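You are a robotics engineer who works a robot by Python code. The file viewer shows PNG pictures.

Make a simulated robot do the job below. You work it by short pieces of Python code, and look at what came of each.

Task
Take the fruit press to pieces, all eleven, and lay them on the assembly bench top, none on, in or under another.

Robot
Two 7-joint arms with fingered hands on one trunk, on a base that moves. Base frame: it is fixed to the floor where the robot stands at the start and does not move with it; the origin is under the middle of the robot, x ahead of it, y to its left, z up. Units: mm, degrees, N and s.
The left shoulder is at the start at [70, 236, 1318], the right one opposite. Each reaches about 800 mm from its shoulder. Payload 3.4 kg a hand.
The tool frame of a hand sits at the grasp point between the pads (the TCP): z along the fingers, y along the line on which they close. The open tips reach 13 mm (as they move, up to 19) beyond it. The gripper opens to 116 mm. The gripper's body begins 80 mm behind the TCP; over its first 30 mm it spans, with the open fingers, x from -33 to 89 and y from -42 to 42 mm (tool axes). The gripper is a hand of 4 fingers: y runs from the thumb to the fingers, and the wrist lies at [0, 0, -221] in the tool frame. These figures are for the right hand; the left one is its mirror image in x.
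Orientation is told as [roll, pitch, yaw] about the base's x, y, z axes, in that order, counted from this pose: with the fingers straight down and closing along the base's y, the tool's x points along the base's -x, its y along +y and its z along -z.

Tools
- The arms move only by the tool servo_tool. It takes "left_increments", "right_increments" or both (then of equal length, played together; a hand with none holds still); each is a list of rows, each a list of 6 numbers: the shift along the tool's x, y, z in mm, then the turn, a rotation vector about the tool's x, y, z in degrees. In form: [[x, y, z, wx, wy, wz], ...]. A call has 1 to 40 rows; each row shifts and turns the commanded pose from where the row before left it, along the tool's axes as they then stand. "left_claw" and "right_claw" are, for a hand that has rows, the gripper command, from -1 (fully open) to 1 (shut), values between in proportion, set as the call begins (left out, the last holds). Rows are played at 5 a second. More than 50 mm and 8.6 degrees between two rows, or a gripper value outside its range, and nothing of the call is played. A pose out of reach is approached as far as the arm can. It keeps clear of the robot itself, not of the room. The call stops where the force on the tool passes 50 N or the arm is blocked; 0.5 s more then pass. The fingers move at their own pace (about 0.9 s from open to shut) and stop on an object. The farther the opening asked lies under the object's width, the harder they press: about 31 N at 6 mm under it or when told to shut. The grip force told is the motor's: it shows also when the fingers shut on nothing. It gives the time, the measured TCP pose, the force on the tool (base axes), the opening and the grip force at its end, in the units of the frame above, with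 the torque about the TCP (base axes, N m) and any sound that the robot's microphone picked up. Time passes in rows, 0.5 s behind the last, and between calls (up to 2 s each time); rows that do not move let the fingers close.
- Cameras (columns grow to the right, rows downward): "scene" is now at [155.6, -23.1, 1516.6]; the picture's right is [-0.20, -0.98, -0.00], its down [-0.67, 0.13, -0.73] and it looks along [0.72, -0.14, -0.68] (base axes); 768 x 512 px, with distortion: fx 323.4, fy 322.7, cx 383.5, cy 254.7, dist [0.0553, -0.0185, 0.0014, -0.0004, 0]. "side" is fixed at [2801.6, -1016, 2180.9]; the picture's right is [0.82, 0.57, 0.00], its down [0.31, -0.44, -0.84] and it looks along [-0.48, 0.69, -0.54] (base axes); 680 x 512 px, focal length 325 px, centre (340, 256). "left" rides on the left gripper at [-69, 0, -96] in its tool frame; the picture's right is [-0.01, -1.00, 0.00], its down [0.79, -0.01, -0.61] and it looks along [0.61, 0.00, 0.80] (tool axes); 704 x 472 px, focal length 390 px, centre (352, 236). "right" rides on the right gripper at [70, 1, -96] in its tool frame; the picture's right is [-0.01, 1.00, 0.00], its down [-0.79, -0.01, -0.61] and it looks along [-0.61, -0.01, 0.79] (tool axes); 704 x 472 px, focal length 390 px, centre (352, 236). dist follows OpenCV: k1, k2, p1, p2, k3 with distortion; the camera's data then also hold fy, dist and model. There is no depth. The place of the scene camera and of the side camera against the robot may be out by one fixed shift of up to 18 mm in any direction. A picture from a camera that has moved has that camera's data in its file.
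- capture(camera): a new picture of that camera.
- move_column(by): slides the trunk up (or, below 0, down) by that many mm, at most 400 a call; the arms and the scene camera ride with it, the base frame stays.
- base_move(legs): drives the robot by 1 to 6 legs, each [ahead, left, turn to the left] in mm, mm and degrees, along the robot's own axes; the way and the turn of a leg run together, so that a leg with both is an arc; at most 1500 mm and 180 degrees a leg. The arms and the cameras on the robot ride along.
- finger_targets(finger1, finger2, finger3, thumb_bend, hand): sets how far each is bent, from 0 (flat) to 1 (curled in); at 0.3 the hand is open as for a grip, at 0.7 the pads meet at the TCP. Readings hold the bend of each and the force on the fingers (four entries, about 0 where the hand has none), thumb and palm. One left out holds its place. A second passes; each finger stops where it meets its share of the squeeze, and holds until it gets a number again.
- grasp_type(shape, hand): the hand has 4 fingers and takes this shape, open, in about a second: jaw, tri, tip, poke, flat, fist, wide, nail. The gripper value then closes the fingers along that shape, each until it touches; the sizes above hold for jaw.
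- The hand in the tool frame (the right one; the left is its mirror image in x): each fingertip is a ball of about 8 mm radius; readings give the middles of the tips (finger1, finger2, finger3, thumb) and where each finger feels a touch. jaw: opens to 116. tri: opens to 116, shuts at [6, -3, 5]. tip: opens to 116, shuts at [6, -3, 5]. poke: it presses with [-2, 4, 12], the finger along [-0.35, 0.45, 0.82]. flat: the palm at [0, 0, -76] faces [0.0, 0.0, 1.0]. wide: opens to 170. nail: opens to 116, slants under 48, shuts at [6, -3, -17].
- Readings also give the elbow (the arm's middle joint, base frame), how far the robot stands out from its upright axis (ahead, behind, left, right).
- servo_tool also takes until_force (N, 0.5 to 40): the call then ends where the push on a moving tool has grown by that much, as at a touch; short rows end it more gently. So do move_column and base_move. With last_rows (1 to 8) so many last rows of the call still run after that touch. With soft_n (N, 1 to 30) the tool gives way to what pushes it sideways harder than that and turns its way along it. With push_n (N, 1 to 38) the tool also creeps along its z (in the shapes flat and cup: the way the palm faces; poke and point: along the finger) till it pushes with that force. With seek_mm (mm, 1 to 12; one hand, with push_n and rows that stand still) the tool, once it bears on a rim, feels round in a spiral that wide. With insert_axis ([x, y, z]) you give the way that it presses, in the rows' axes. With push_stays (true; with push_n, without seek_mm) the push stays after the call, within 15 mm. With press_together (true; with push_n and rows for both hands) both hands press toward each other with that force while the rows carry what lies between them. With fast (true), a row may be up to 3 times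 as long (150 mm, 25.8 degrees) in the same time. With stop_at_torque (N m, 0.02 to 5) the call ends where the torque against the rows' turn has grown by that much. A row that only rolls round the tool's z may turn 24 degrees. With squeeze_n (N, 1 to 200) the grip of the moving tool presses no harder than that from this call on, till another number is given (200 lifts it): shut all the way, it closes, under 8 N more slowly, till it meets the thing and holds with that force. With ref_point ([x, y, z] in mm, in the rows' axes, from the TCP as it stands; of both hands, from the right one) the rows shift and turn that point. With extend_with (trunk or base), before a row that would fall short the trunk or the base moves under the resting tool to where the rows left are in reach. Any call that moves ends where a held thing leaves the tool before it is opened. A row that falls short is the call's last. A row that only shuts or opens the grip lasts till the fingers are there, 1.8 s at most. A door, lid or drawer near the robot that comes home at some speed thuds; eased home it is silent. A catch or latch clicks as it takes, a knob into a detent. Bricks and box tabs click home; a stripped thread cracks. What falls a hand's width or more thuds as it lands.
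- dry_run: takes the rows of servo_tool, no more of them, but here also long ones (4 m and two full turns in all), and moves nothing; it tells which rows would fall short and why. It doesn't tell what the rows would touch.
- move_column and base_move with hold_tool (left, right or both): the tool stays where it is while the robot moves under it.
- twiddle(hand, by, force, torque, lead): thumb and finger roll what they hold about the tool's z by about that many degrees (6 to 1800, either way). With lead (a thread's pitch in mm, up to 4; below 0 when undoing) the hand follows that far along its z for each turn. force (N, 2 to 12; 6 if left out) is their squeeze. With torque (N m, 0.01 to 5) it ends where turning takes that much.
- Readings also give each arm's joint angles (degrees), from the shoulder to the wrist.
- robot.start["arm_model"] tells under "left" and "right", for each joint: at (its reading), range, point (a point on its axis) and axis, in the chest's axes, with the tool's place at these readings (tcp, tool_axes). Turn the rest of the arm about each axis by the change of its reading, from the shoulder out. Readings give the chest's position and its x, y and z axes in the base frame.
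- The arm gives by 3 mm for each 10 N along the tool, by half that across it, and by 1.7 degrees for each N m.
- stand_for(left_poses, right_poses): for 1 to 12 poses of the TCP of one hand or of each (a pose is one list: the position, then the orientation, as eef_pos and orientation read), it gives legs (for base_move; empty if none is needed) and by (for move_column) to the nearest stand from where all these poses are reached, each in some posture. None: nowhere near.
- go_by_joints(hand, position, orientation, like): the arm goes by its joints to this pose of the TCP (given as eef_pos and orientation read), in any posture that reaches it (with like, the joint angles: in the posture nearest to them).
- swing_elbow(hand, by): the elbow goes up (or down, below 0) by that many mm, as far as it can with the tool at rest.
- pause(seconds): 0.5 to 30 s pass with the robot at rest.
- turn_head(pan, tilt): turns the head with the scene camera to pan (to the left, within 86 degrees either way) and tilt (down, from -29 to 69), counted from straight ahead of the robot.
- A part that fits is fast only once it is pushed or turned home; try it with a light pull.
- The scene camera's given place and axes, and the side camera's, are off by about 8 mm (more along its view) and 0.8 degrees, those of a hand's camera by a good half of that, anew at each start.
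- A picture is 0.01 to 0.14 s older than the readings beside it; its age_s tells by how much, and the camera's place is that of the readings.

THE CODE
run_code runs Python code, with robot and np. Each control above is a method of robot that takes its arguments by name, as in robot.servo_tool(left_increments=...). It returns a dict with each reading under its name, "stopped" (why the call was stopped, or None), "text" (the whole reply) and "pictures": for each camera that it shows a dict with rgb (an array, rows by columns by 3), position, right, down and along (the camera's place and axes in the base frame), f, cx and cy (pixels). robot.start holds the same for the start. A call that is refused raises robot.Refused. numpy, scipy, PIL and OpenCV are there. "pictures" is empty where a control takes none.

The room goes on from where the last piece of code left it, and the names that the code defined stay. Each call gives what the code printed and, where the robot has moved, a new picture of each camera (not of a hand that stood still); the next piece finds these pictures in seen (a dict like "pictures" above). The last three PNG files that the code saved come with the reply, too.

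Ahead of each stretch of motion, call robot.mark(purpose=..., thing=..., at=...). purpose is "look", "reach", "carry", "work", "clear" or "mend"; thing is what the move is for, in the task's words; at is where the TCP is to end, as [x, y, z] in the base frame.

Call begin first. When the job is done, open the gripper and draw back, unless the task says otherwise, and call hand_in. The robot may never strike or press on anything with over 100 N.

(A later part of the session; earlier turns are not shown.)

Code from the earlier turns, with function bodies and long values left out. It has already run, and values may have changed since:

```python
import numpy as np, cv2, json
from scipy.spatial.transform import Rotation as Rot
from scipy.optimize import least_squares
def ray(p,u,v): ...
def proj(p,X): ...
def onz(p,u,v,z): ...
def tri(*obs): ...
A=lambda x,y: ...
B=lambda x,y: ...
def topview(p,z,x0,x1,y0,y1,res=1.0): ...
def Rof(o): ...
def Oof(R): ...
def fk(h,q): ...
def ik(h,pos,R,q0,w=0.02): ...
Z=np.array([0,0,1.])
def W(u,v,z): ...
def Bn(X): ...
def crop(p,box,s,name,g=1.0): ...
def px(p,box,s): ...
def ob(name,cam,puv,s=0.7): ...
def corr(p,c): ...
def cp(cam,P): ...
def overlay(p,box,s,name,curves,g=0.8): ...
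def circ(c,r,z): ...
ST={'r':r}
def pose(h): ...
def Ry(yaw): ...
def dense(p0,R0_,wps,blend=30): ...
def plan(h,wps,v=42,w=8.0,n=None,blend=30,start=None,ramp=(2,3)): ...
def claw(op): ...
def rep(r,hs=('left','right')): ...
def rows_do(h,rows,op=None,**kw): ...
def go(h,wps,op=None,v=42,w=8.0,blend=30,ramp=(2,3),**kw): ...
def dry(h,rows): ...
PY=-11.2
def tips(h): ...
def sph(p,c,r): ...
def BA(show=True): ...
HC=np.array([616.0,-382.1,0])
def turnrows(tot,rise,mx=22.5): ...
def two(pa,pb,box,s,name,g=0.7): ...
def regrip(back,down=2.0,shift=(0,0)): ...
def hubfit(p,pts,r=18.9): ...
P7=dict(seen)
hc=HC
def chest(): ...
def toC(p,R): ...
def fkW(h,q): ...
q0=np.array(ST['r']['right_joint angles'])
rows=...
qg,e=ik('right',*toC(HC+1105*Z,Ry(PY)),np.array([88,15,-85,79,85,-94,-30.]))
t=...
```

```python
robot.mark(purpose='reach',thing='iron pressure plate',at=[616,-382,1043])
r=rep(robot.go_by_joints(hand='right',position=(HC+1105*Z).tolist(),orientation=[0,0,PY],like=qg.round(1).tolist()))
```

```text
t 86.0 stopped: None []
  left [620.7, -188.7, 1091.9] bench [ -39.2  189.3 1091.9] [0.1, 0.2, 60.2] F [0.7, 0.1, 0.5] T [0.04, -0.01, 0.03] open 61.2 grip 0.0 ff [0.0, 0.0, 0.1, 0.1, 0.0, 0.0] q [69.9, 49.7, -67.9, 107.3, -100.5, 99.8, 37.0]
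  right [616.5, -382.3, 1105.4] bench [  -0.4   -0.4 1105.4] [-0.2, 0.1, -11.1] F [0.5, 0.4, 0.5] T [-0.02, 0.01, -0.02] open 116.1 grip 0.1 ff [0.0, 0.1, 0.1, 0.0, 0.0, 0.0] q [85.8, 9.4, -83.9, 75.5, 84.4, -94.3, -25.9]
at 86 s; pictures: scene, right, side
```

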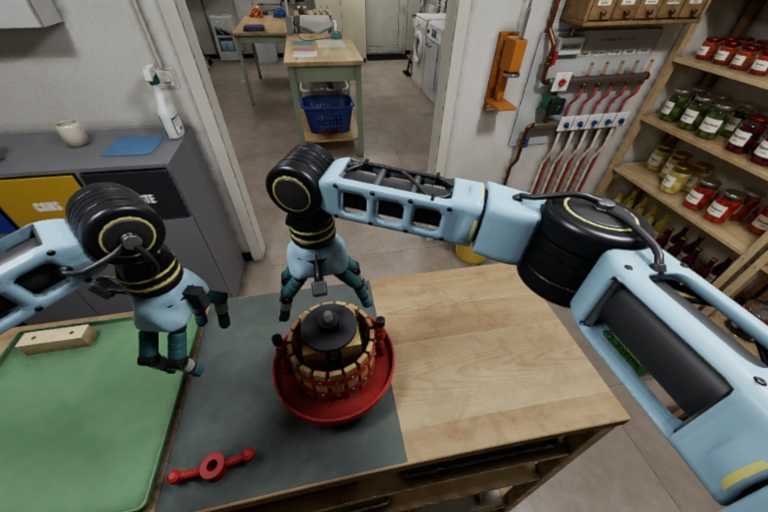

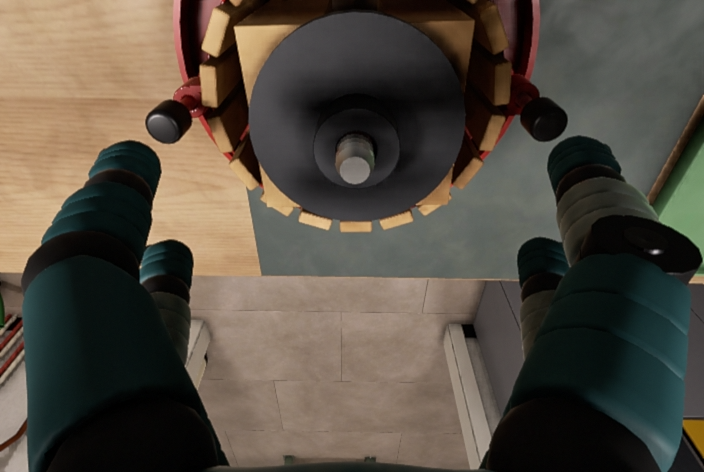

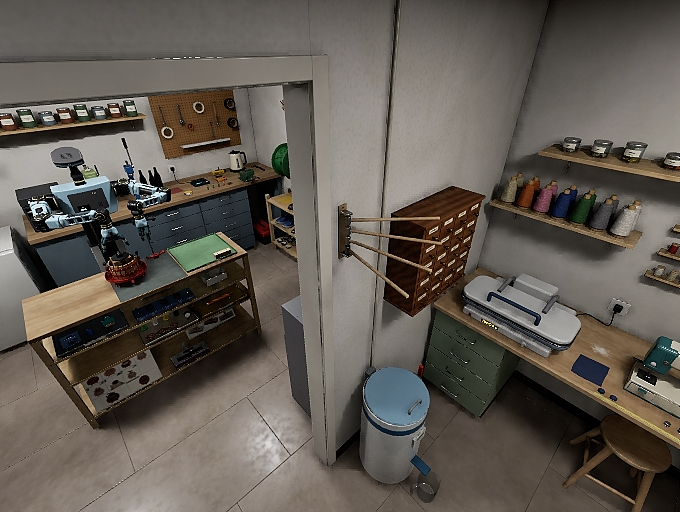

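```python
P8=dict(seen);T8=tips('right')
p=P8['right']
ob('spin','right',(p,354.7,170),0.8);ob('pinR','right',(p,162,127),1.2);ob('pinL','right',(p,549,124),1.2)
ob('blkR','right',(p,234,25.5),1);ob('blkL','right',(p,474.5,21),1)
ob('spin','left',px(P7['left'],(350,230),4.5)(700,858),1);ob('blkL','left',px(P7['left'],(350,230),4.5)(245,440),1)
ob('matfr','right',(p,261,275),1)
X=BA()
p=cp('right',P8)
cv=[circ(hc,18.7,1045.5),circ(hc,18.7,1027.5),circ(hc,50,1027.5),circ(hc,6,1065)]
overlay(p,(80,0,640,300),2.5,'a.png',cv+[sph(p,t,8) for t in T8],0.7)
```

```text
{'scene': [-0.46, 9.65, -8.05, -0.13, -0.14, -0.99], 'left': [-0.02, 2.58, 8.6, -0.11, 0.03, 0.2], 'right': [-0.53, 0.4, -5.12, 0.01, -0.11, 0.11]} odo [ 0.5 -0.5  0. ]
ballL [ 627.1 -325.6 1071.5] [  -2.7   57.3 1071.5] [0.4, 0.5, 0.1, 0.2, 0.5]
ballR [ 604.8 -438.3 1071.5] [   0.6  -57.6 1071.5] [0.5, 0.4, 0.4, 0.3]
benchfr [ 741.7 -974.8  860.3] [ 253.  -550.4  860.3] [0.2, 0.9, 0.4]
blkL [ 581.7 -324.2 1021. ] [ -47.3   48.6 1021. ] [0.1, 1.2, 0.3, 0.3, 0.8, 0.5, 0.5]
blkR [ 562.9 -422.5 1021.1] [ -43.8  -51.5 1021.1] [0.3, 0.2, 0.4, 0.2, 0.3]
hub [ 616.4 -382.2 1070.5] [  -0.5   -0.3 1070.5] [0.2, 0.2, 0.1, 0.3, 0.4]
matfr [ 835.7 -540.3  860.7] [ 248.3 -106.   860.7] [0.6, 0.9, 0.2]
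matnr [ 408.6 -447.5  860.7] [-188.7 -110.1  860.7] [1.0, 1.7, 0.7, 1.2]
pinL [ 634.4 -289.2 1019.1] [  -3.6   94.3 1019.1] [0.6, 0.8, 0.3, 0.2, 0.1]
pinR [ 597.8 -474.5 1019.2] [   1.8  -94.5 1019.2] [0.3, 0.5, 0.3, 0.2, 0.7, 0.2]
spin [ 616.4 -382.1 1064.4] [  -0.6   -0.2 1064.4] [0.4, 0.2, 0.2, 0.4]
stv-1 [ 550.1 -342.9  998.9] [-73.9  23.3 998.9] [0.4, 0.2, 0.2, 0.3]
stv0 [ 541.9 -367.5  998.6] [-76.5  -2.5 998.6] [0.2, 0.0, 0.5, 0.2]
stv1 [ 541.1 -393.7  998.3] [-71.5 -28.2 998.3] [0.9, 0.3, 0.7, 0.4]
at 86 s; pictures: a.png
```

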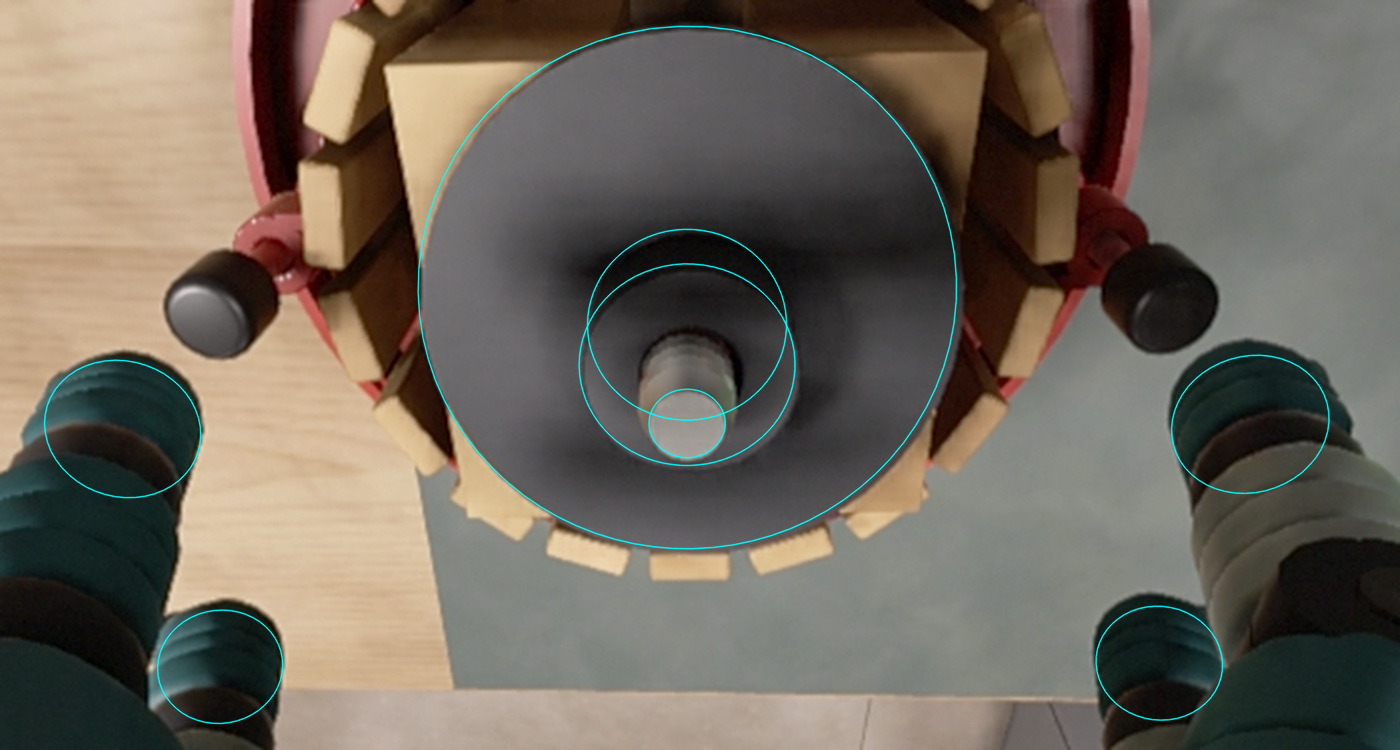

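```python
r=go('right',[(np.array([617.1,-381.7,1042.5]),Ry(PY))],op=46,v=18)
r=rows_do('right',[[0]*6],op=0,squeeze_n=25)
print(r['right_fingertips'])
```

```text
t 87.8 stopped: None ['right_touch: [-, -, [-18.2, -29.2, 13.3], [17.6, -30.4, 12.7]]']
  right [617.3, -381.7, 1043.4] bench [   0.2    0.4 1043.4] [0.2, 0.0, -11.2] F [-0.1, -0.8, 4.7] T [-0.14, 0.03, 0.0] open 40.7 grip 0.1 ff [0.1, 0.1, 1.0, 0.0, 3.5, 0.0] q [80.3, 9.2, -86.5, 74.2, 80.2, -89.1, -26.8]
t 88.7 stopped: None ['right_touch: [[19.0, 22.8, 13.1], [-18.8, 22.6, 13.9], [-18.0, -22.8, 14.1], [19.5, -23.1, 13.5]]']
  right [617.7, -380.6, 1044.3] bench [   0.4    1.5 1044.3] [0.3, 0.0, -11.0] F [0.3, 0.3, 6.0] T [0.07, 0.01, 0.0] open 27.8 grip 0.0 ff [1.8, 1.8, 1.0, 0.0, 1.2, 0.0] q [80.4, 9.2, -86.3, 74.2, 80.3, -89.1, -26.8]
[[19.0, 21.5, 5.5], [-19.4, 21.6, 5.3], [-19.2, -22.6, 3.8], [19.4, -21.9, 4.1]]
at 89 s; pictures: scene, right, side
```

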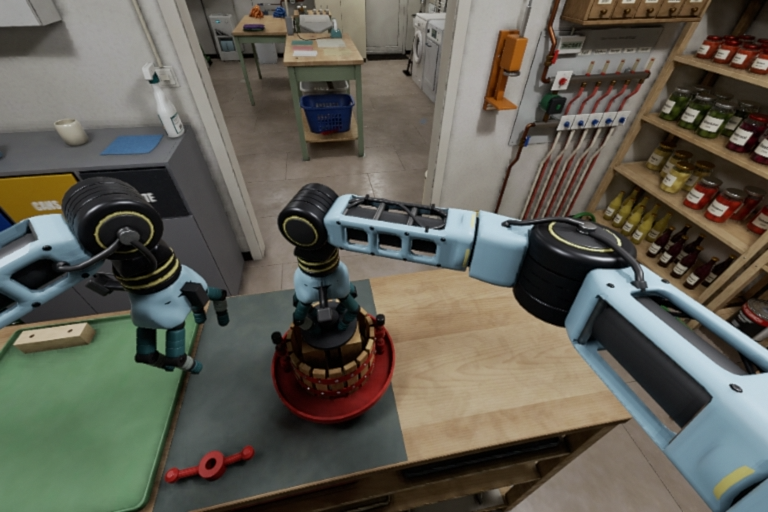

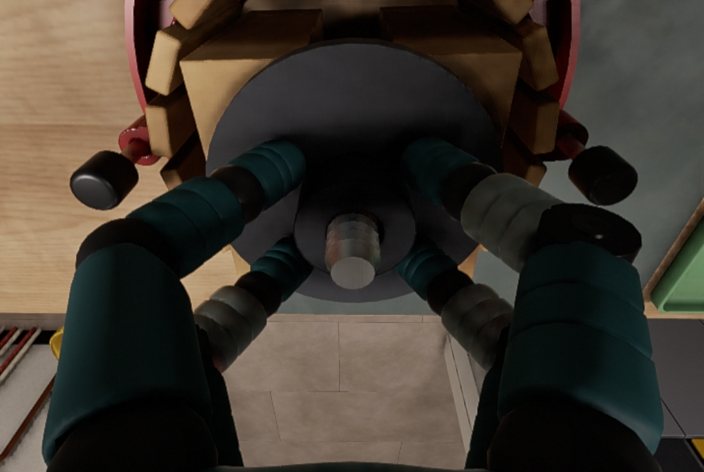

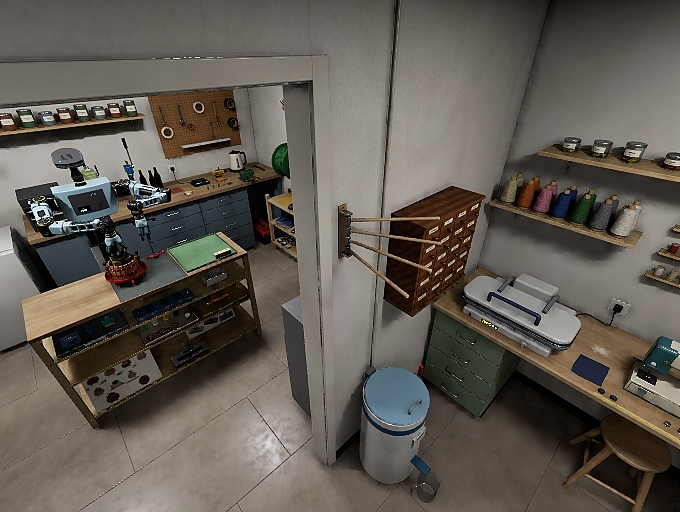

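```python
r=rows_do('right',[[0,0,-2.5,0,0,0]]+[[0]*6]*6)
print(r['right_fingertips'])
```

```text
t 90.2 stopped: None ['right_touch: [[14.8, 11.1, 4.1], [-13.8, 8.1, 1.8], [-13.8, -10.0, 3.3], [15.7, -10.2, 2.2]]']
  right [618.4, -381.1, 1043.4] bench [   1.2    1.2 1043.4] [0.3, 0.1, -10.9] F [1.1, 2.0, -3.1] T [0.05, 0.03, 0.03] open 16.7 grip 25.1 ff [34.0, 30.4, 29.8, 0.0, 28.7, 0.0] q [80.3, 9.3, -86.4, 74.3, 80.3, -89.0, -27.0]
[[18.8, 13.0, 3.3], [-19.7, 9.1, 1.6], [-19.1, -12.3, 3.6], [20.8, -11.4, 2.0]]
at 90 s; pictures: scene, right, side
```

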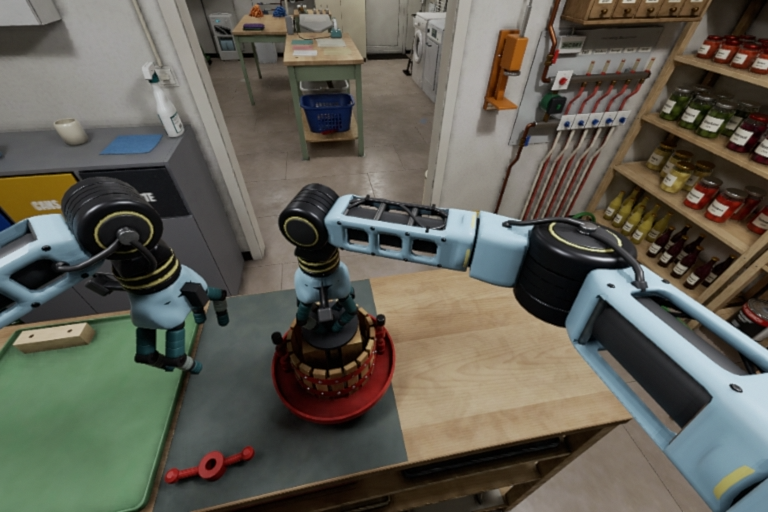

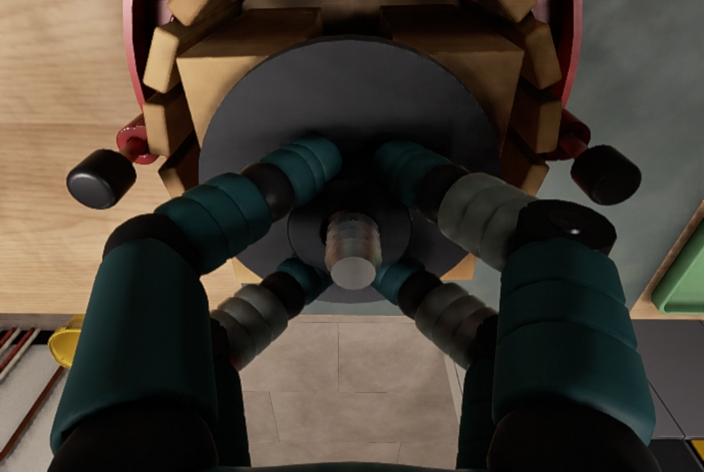

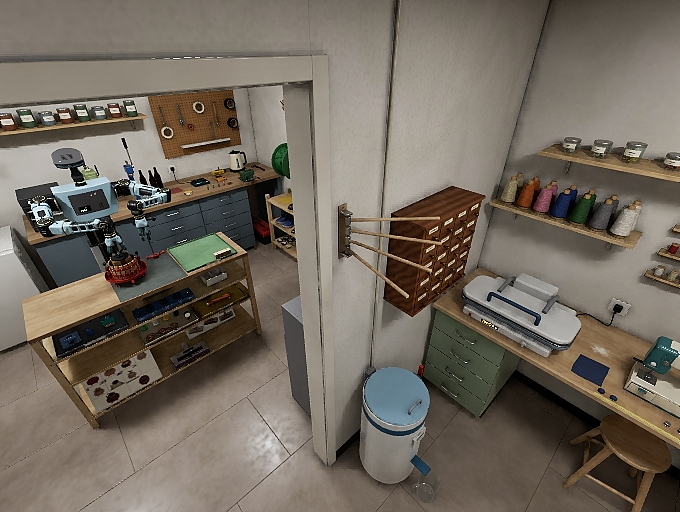

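```python
robot.mark(purpose='carry',thing='iron pressure plate',at=W(-120,-205,884).round().tolist())
p,R=pose('right')
r=rows_do('right',[[0.3,0.5,-3,0,0,0]]+[[0,0,-5,0,0,0]]*10,until_force=14)
```

```text
t 93.0 stopped: None ['right_touch: [[15.5, 10.9, 3.1], [-13.7, 7.8, 2.2], [-13.4, -10.3, 3.1], [17.2, -8.8, 2.0]]']
  right [617.7, -381.4, 1096.8] bench [   0.5    0.7 1096.8] [0.2, 0.0, -10.9] F [1.0, 0.3, -5.3] T [0.0, 0.02, 0.0] open 16.6 grip 25.1 ff [33.6, 33.8, 30.1, 0.0, 31.0, 0.0] q [84.5, 9.7, -82.5, 76.0, 83.1, -94.7, -25.9]
at 93 s; pictures: scene, right, side
```

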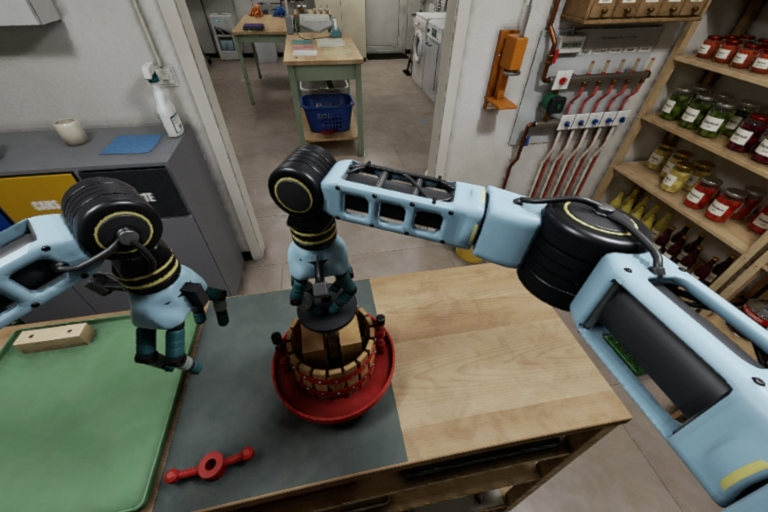

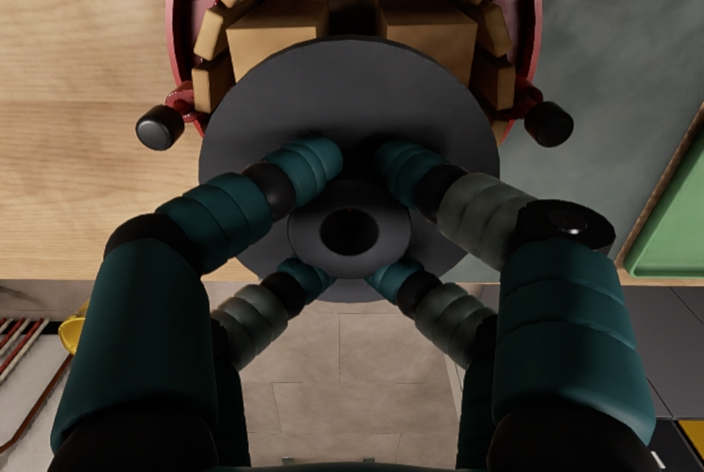

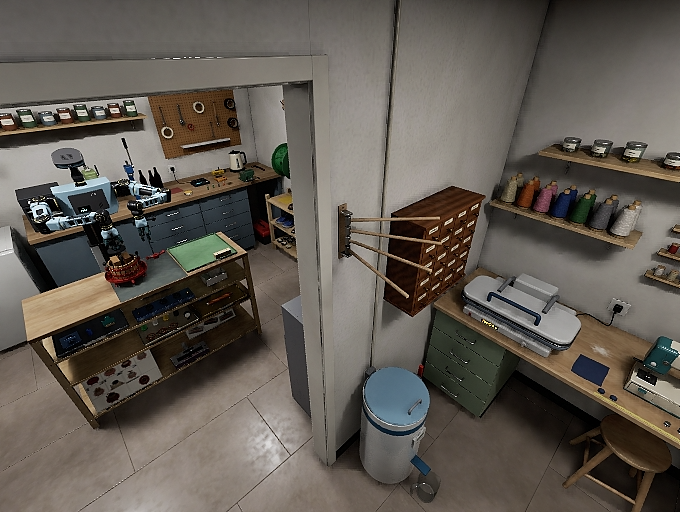

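```python
def try_go(h,rows,op=None,**kw):
    t=robot.dry_run(**{h+'_increments':rows})['text']
    if 'every row' not in t: raise Exception(t)
    return rows_do(h,rows,op,**kw)
def touch(h,dist=22,f=3,step=3):
    p,R=pose(h);d=R.T@np.array([0,0,-1.])
    return rows_do(h,[np.r_[d*step,0,0,0].round(3).tolist()]*int(np.ceil(dist/step)),until_force=f)
r=try_go('right',plan('right',[(W(-15,-30,1106),Ry(PY),20),(W(-112,-198,1090),Ry(PY),90),(W(-120,-205,895),Ry(PY))]))
r=touch('right',21,4)
```

```text
t 96.7 stopped: None ['right_touch: [[15.0, 9.5, 2.8], [-14.8, 7.3, 2.9], [-15.5, -10.3, 3.3], [17.0, -10.0, 1.6]]']
  right [451.5, -556.4, 896.3] bench [-122.7 -206.7  896.3] [0.1, 0.0, -11.6] F [0.0, 0.1, -5.4] T [-0.01, -0.03, 0.01] open 15.6 grip 24.4 ff [35.0, 36.0, 31.8, 0.0, 33.2, 0.0] q [62.5, 54.3, -96.4, 114.2, 62.1, -71.2, -25.5]
t 98.7 stopped: stopped in row 7 (right hand): the force on the tool changed by as much as was asked; the commanded pose now lies on the row's line, as far along as the tool got ['right_touch: [[15.2, 10.2, 3.6], [-14.6, 7.1, 2.0], [-14.6, -9.7, 2.6], [17.5, -9.9, 2.6]]']
  right [451.4, -554.3, 880.4] bench [-123.3 -204.7  880.4] [0.1, 0.0, -11.6] F [0.0, -0.4, -4.5] T [0.02, 0.02, 0.02] open 15.6 grip 24.8 ff [36.3, 36.8, 32.5, 0.0, 33.7, 0.1] q [60.7, 52.5, -97.0, 111.5, 60.6, -69.5, -25.6]
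at 99 s; pictures: scene, right, side
```

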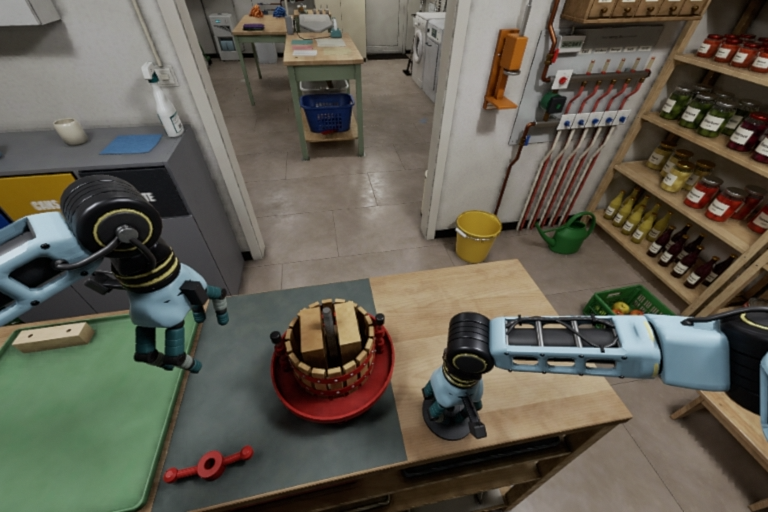

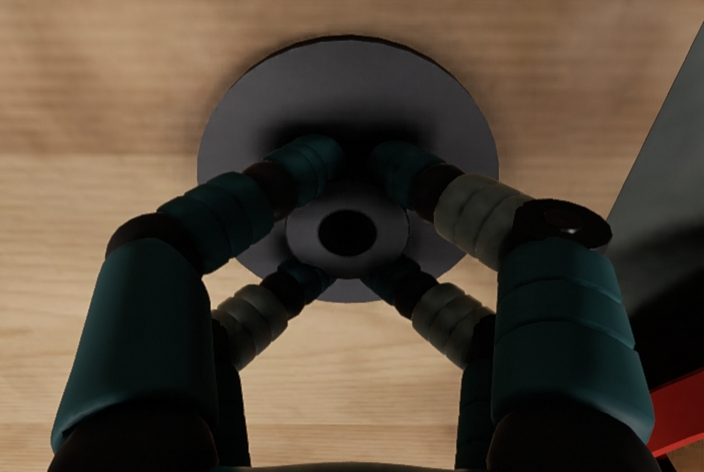

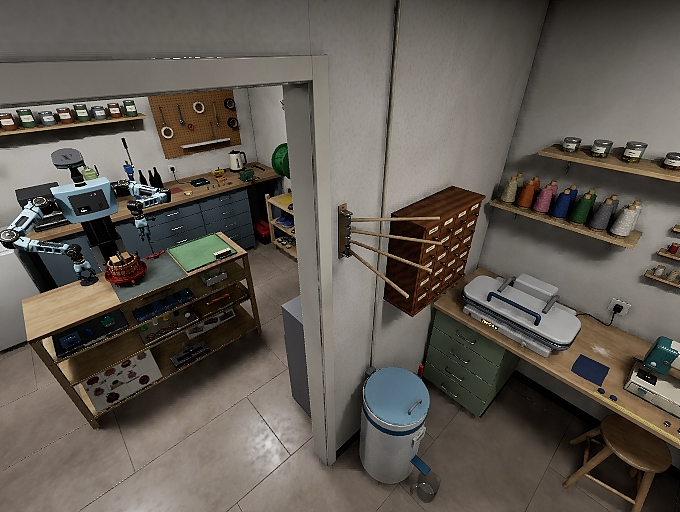

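```python
P9=dict(seen)
robot.mark(purpose='clear',thing='iron pressure plate',at=W(-120,-205,930).round().tolist())
p,R=pose('right')
r=rows_do('right',[[0,0,0,0,0,0],[0,0,-1.5,0,0,0]]+[[0,0,-8,0,0,0],[0,0,-20,0,0,0]],op=60)
robot.mark(purpose='reach',thing='right wooden block',at=W(0,-32,1016).round().tolist())
r=try_go('right',plan('right',[(W(-100,-185,1085),Ry(25),90),(W(0,-33,1085),Ry(PY+90))],ramp=(1,3)),op=116)
```

```text
t 100.8 stopped: None []
  right [450.7, -554.4, 908.7] bench [-124.  -205.   908.7] [0.1, -0.1, -11.6] F [-1.0, -0.3, -0.2] T [0.0, 0.01, 0.0] open 62.2 grip 0.0 ff [0.1, 0.0, 0.0, 0.0, 0.1, 0.0] q [63.0, 54.7, -95.1, 115.7, 62.9, -72.9, -25.2]
t 104.7 stopped: None []
  right [612.3, -412.6, 1085.9] bench [   2.2  -30.9 1085.9] [0.2, 0.3, 78.9] F [-0.8, 0.2, 0.4] T [-0.02, 0.01, 0.0] open 115.7 grip 0.0 ff [0.0, 0.1, 0.0, 0.1, 0.0, 0.0] q [86.7, 15.0, -86.6, 79.7, 86.3, -92.2, -117.0]
at 105 s; pictures: scene, right, side
```

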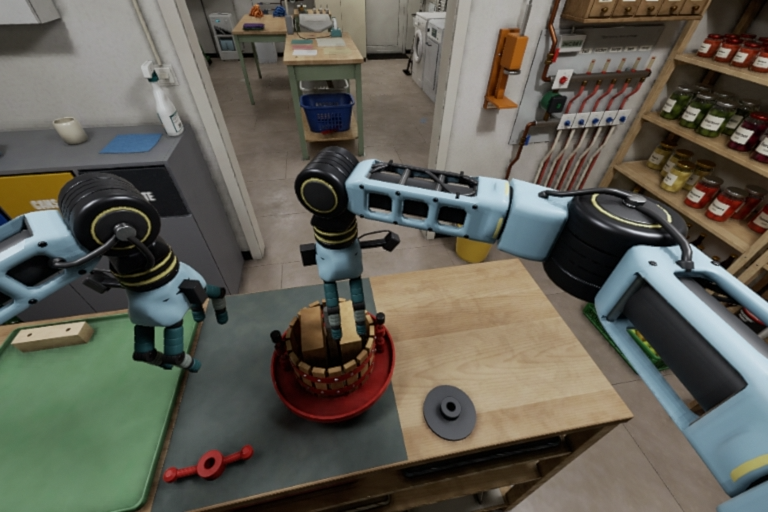

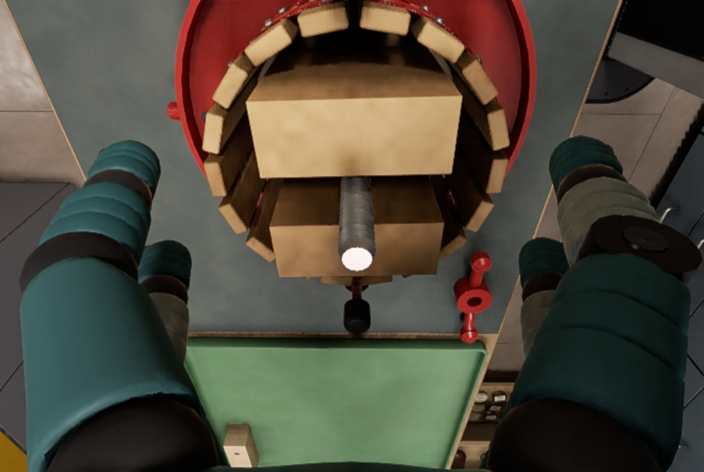

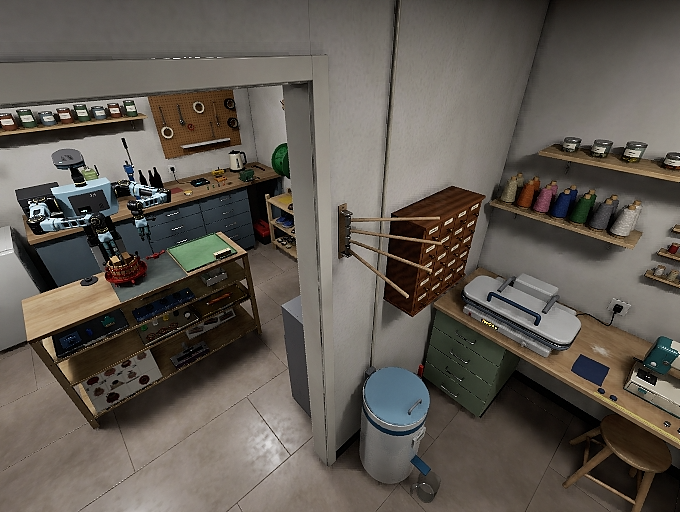

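```python
P10=dict(seen);p=cp('right',P10)
Rb=[onz(p,u,v,1021) for u,v in((246,101),(462,95.5),(453,174.5),(260,177.5))]
Lb=[onz(p,u,v,1021) for u,v in((270,225.5),(443.5,222.5),(437,274),(278,277))]
print([Bn(x) for x in Rb],[Bn(x) for x in Lb],Bn(onz(p,356.5,258.5,1064.4)))
print(np.mean(Rb,0),np.mean(Lb,0))
for Bk in (Rb,Lb):
    d=Bk[0]+Bk[3]-Bk[1]-Bk[2];print(np.linalg.norm(d)/2,np.degrees(np.arctan2(d[1],d[0])),np.linalg.norm(Bk[0]+Bk[1]-Bk[2]-Bk[3])/2)
crop(P10['right'],(160,0,550,350),3,'a.png',0.55)
crop(P9['scene'],(275,290,385,400),9,'b.png',0.55)
```

```text
[array([  47. ,  -48.6, 1021. ]), array([ -42.8,  -52.1, 1021. ]), array([ -45.3,  -15.5, 1021. ]), array([  45.7,  -12.7, 1021. ])] [array([  44.1,   15. , 1021. ]), array([ -45.1,   12. , 1021. ]), array([ -47. ,   47.6, 1021. ]), array([  43.5,   51.1, 1021. ])] [   0.4    0.1 1064.4]
[ 611.  -413.7 1021. ] [ 622.9 -351.1 1021. ]
90.44915298545209 -10.78061202643905 36.2708118460722
89.87903710436602 -10.737887674695195 35.835890392633345
at 105 s; pictures: a.png, b.png
```

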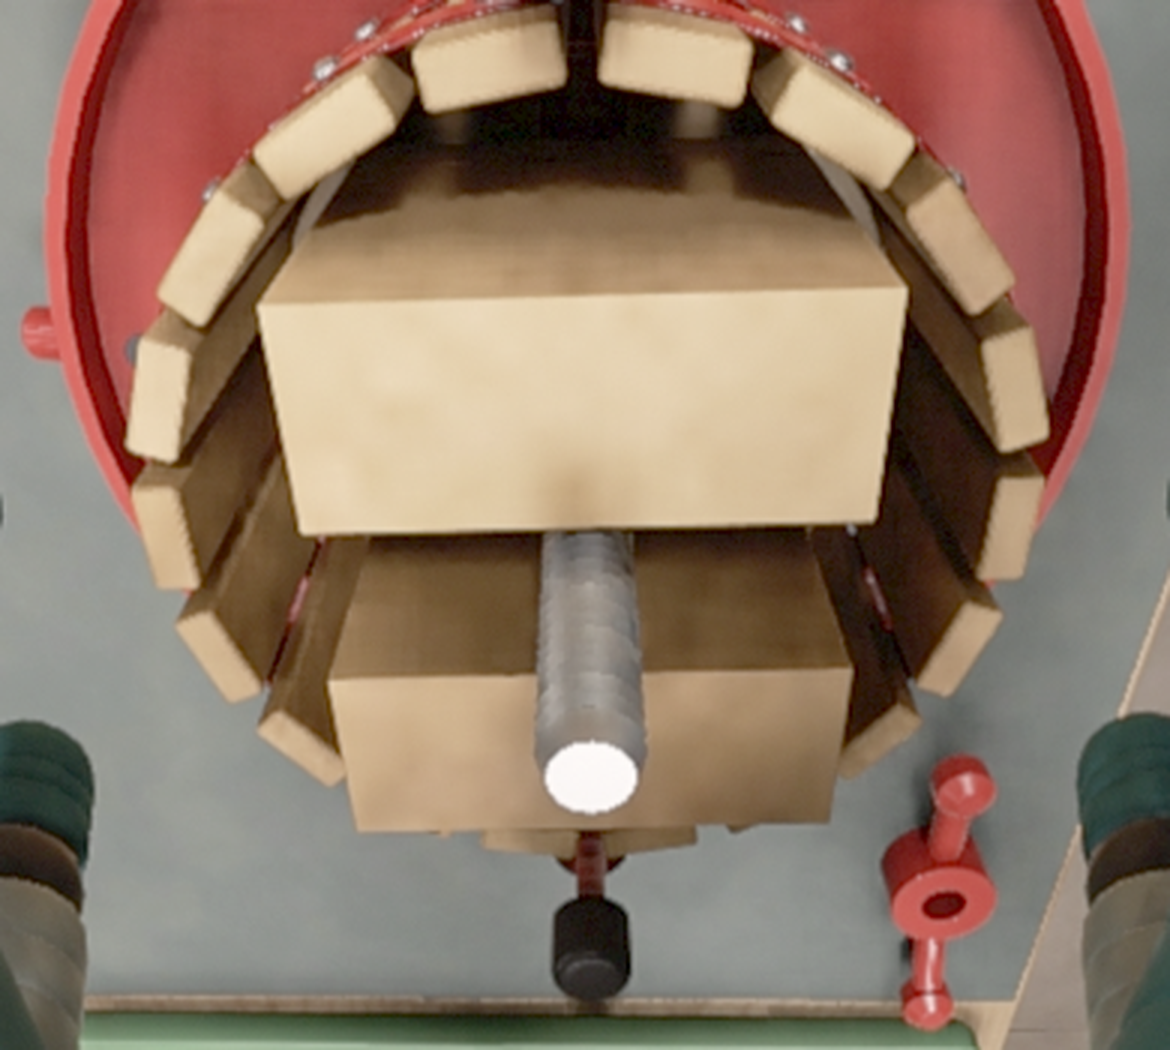

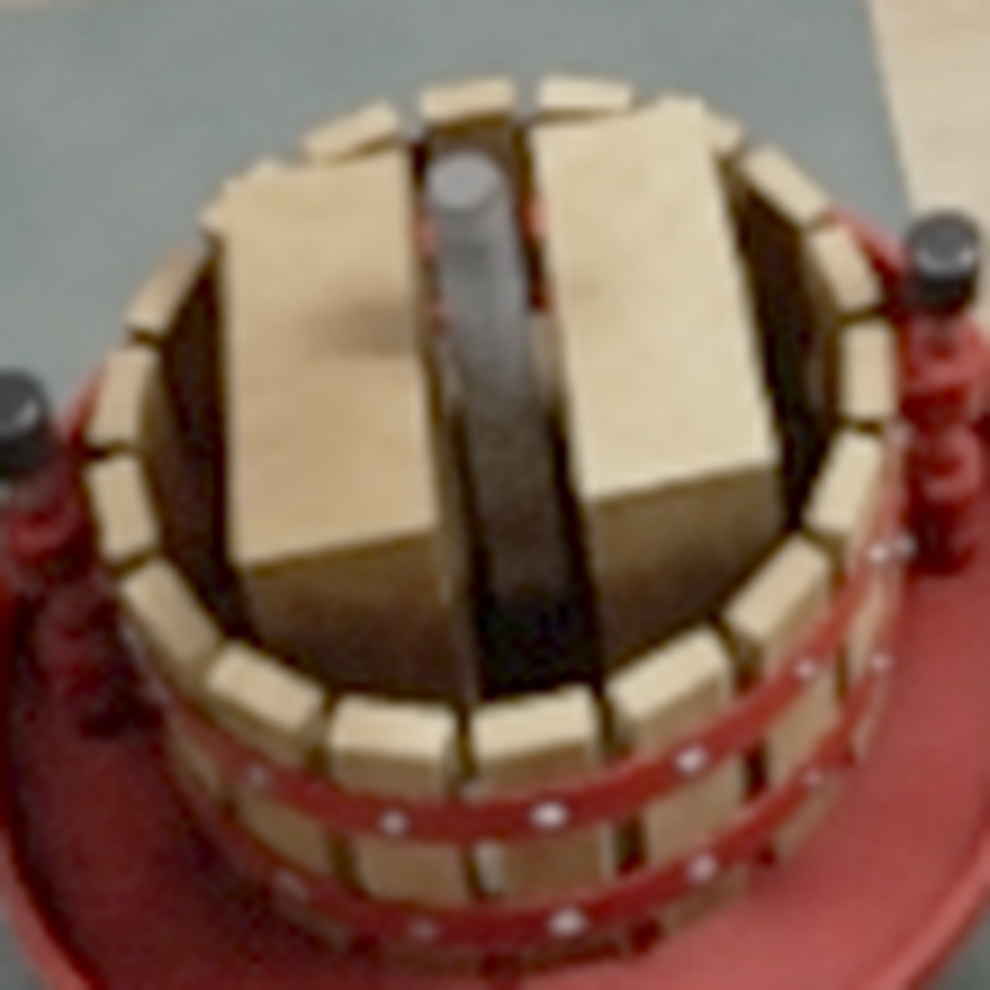

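```python
r=go('right',[(np.array([610.7,-413.9,1018.0]),Ry(79.2))],op=108,v=20)
r=rows_do('right',[[0]*6],op=0,squeeze_n=16)
print(r['right_fingertips'])
```

```text
t 106.4 stopped: None []
  right [610.4, -413.0, 1017.2] bench [   0.4  -31.7 1017.2] [0.2, -0.1, 78.8] F [0.4, 0.0, -1.2] T [-0.03, 0.0, 0.0] open 108.3 grip 0.1 ff [0.0, 0.0, 0.0, 0.1, 0.0, 0.0] q [80.0, 15.3, -89.8, 78.9, 81.0, -85.7, -117.5]
t 107.9 stopped: None ['right_touch: [[17.5, 44.6, 3.8], [-18.0, 44.1, 4.7], [-18.4, -45.5, 1.5], -]']
  right [610.2, -413.1, 1017.1] bench [   0.3  -31.8 1017.1] [0.2, -0.1, 78.8] F [0.2, -0.7, -0.1] T [0.02, 0.0, 0.0] open 89.1 grip 14.3 ff [0.8, 0.3, 0.9, 0.0, 0.3, 0.0] q [80.0, 15.4, -89.8, 78.9, 81.0, -85.6, -117.5]
[[18.7, 51.3, 4.5], [-19.1, 52.2, 4.6], [-18.6, -52.4, 5.2], [18.4, -53.8, 5.3]]
at 108 s; pictures: scene, right, side
```

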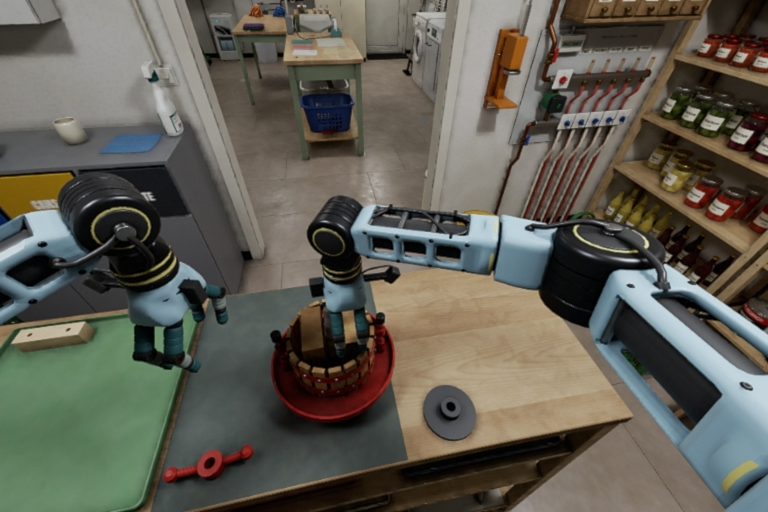

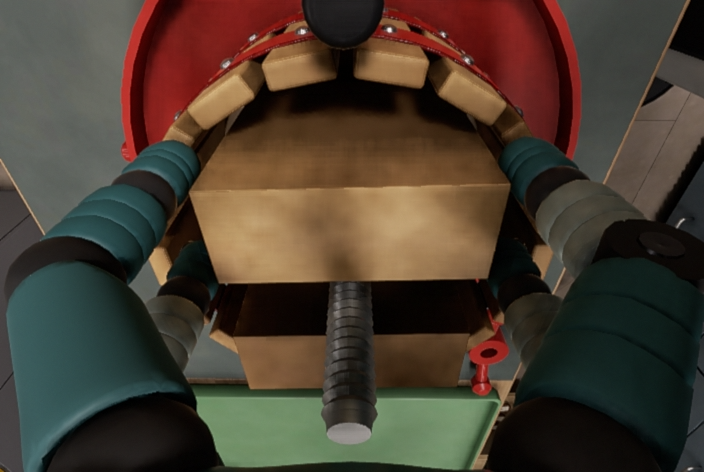

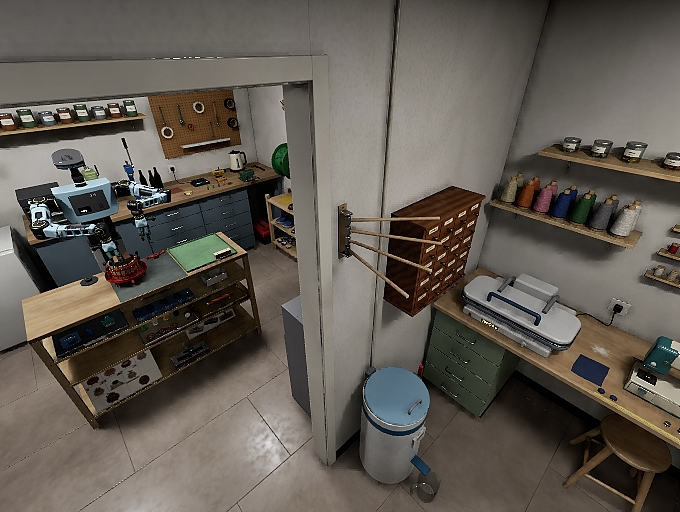

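```python
robot.mark(purpose='carry',thing='right wooden block',at=W(-120,-320,940).round().tolist())
p,R=pose('right')
r=rows_do('right',[[0]*6]*3+plan('right',[(p+105*Z,R)],v=18))
print(r['right_fingertips'])
```

```text
t 110.5 stopped: None ['right_touch: [[17.6, 38.2, 5.6], [-17.8, 40.8, 5.3], [-17.8, -49.6, 1.6], [13.2, -36.4, 1.3]]']
  right [607.6, -414.3, 1123.2] bench [  -2.   -33.6 1123.2] [0.0, 0.0, 79.0] F [-0.7, 0.0, -2.2] T [-0.03, 0.0, 0.0] open 68.7 grip 15.9 ff [10.4, 11.1, 20.0, 0.0, 4.9, 0.1] q [88.4, 16.3, -83.1, 81.8, 87.3, -95.9, -116.5]
[[18.0, 42.9, 6.0], [-19.1, 45.9, 6.9], [-18.6, -54.9, 3.8], [18.0, -35.0, 5.0]]
at 111 s; pictures: scene, right, side
```

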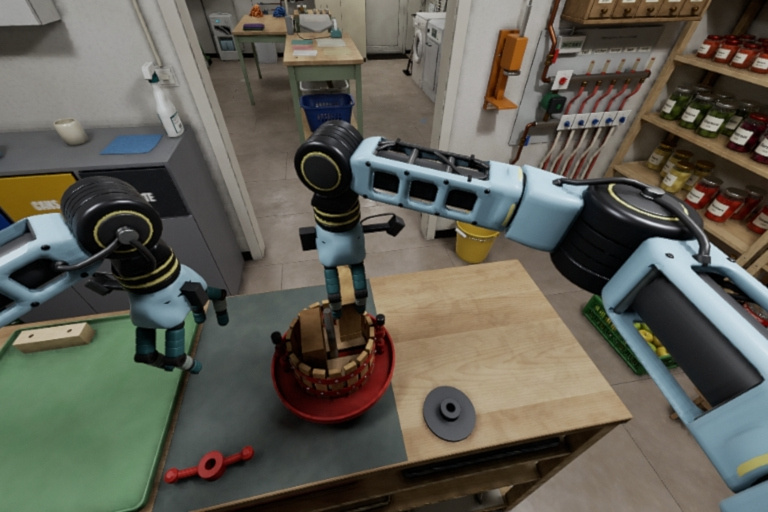

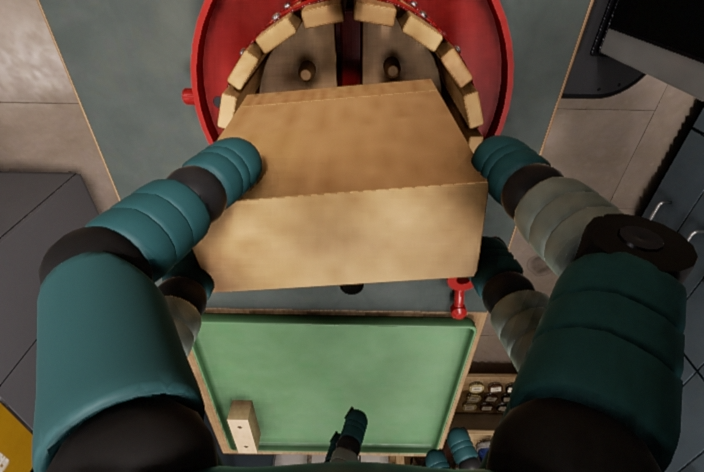

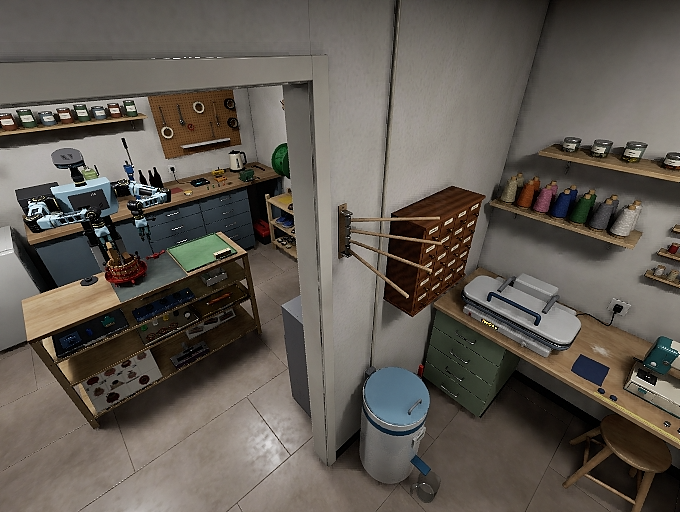

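```python
P11=dict(seen);p=cp('right',P11)
crop(P11['right'],(170,0,530,320),3.3,'a.png',0.7)
pp,RR=pose('right')
def blockfit(p,obs,x0):
    def f(x):
        R=Rot.from_euler('xyz',x[3:6],degrees=True).as_matrix()
        return np.concatenate([proj(p,x[:3]+R@(np.array(c)*[45,18,x[6]]))[0]-uv for c,uv in obs])
    s=least_squares(f,x0);return s.x,s.fun
# block axes: x along u, y along v; top at z=0
print(blockfit(p,[((-1,-1,0),(487,181)),((-1,1,0),(477,277)),((1,1,0),(214,292)),((1,-1,-1),(245,94)),((-1,-1,-1),(433,79))],np.r_[pp,0,0,-11,70]),pp)
print(blockfit(cp('right',P10),[((-1,-1,0),(462,95.5)),((-1,1,0),(453,174.5)),((1,1,0),(260,177.5)),((1,-1,0),(246,101)),((1,-1,-1),(160+352/3,150/3)),((-1,-1,-1),(160+805/3,142/3))],np.r_[611,-413,1021,0,0,-11,70]))
```

```text
(array([ 615.2, -414.1, 1126.2,   -0.8,    0.1,   -6.3,   96.1]), array([ 1.7,  1. , -1.7, -1.6, -1. ,  0.2,  0.9,  1.5,  0. , -1.1])) [ 607.6 -414.3 1123.2]
(array([ 611. , -414.1, 1021.8,   -0.6,   -0.1,  -10.7,   90.4]), array([ 1.3,  0.4, -1.4, -0.8, -0. ,  0.2, -0.3, -0.1,  0.3,  0.6, -0. , -0.4]))
at 111 s; pictures: a.png
```

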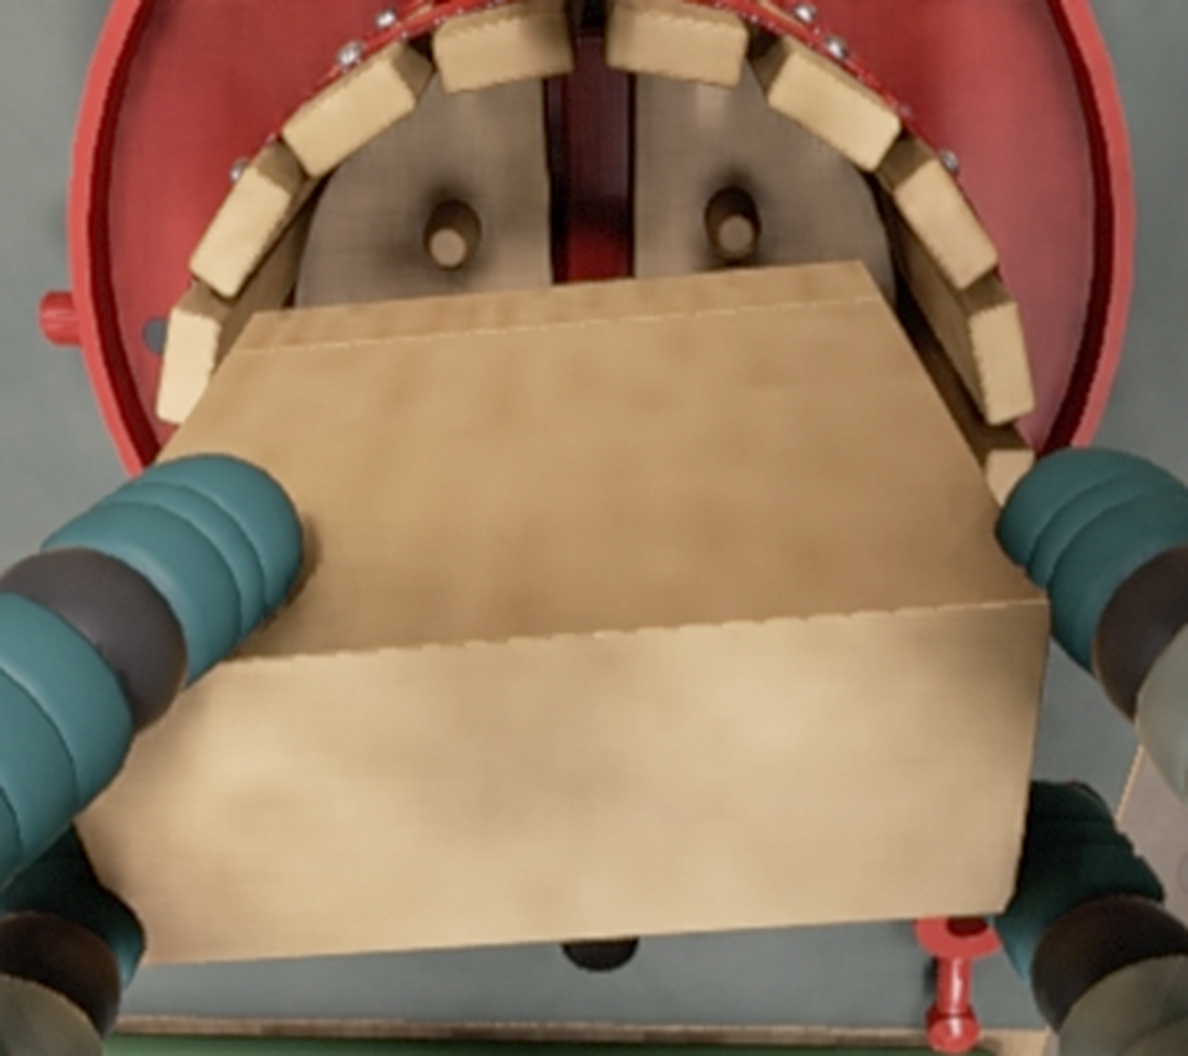

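```python
robot.mark(purpose='carry',thing='right wooden block',at=W(-105,-480,953).round().tolist())
r=try_go('right',plan('right',[(W(-10,-70,1135),Ry(79),25),(W(-95,-440,1110),Ry(73),110),(W(-105,-480,966),Ry(72.5))],v=38))
r=touch('right',24,2.5)
```

```text
t 115.2 stopped: None ['right_touch: [[17.8, 36.6, 6.0], [-17.0, 39.6, 4.1], [-18.5, -49.5, 2.3], [12.7, -36.1, 0.7]]']
  right [409.8, -826.6, 963.3] bench [-103.6 -479.5  963.3] [0.1, -0.1, 72.6] F [0.0, 0.3, -2.3] T [-0.01, 0.0, -0.01] open 67.8 grip 16.1 ff [10.2, 10.9, 19.8, 0.0, 4.2, 0.0] q [66.2, 86.5, -87.9, 99.6, 84.9, -68.7, -161.2]
t 116.7 stopped: stopped in row 5 (right hand): the force on the tool changed by as much as was asked; the commanded pose now lies on the row's line, as far along as the tool got ['right_touch: [[17.9, 37.9, 5.8], [-16.4, 40.2, 5.0], [-17.3, -51.1, 1.1], [12.9, -36.0, 1.1]]']
  right [411.5, -827.4, 954.9] bench [-101.7 -479.9  954.9] [0.2, -0.2, 72.5] F [0.4, -0.5, -1.7] T [0.01, 0.02, -0.03] open 67.2 grip 15.6 ff [10.4, 10.9, 20.2, 0.1, 4.3, 0.1] q [65.3, 85.7, -88.1, 98.7, 84.7, -67.8, -161.3]
at 117 s; pictures: scene, right, side
```

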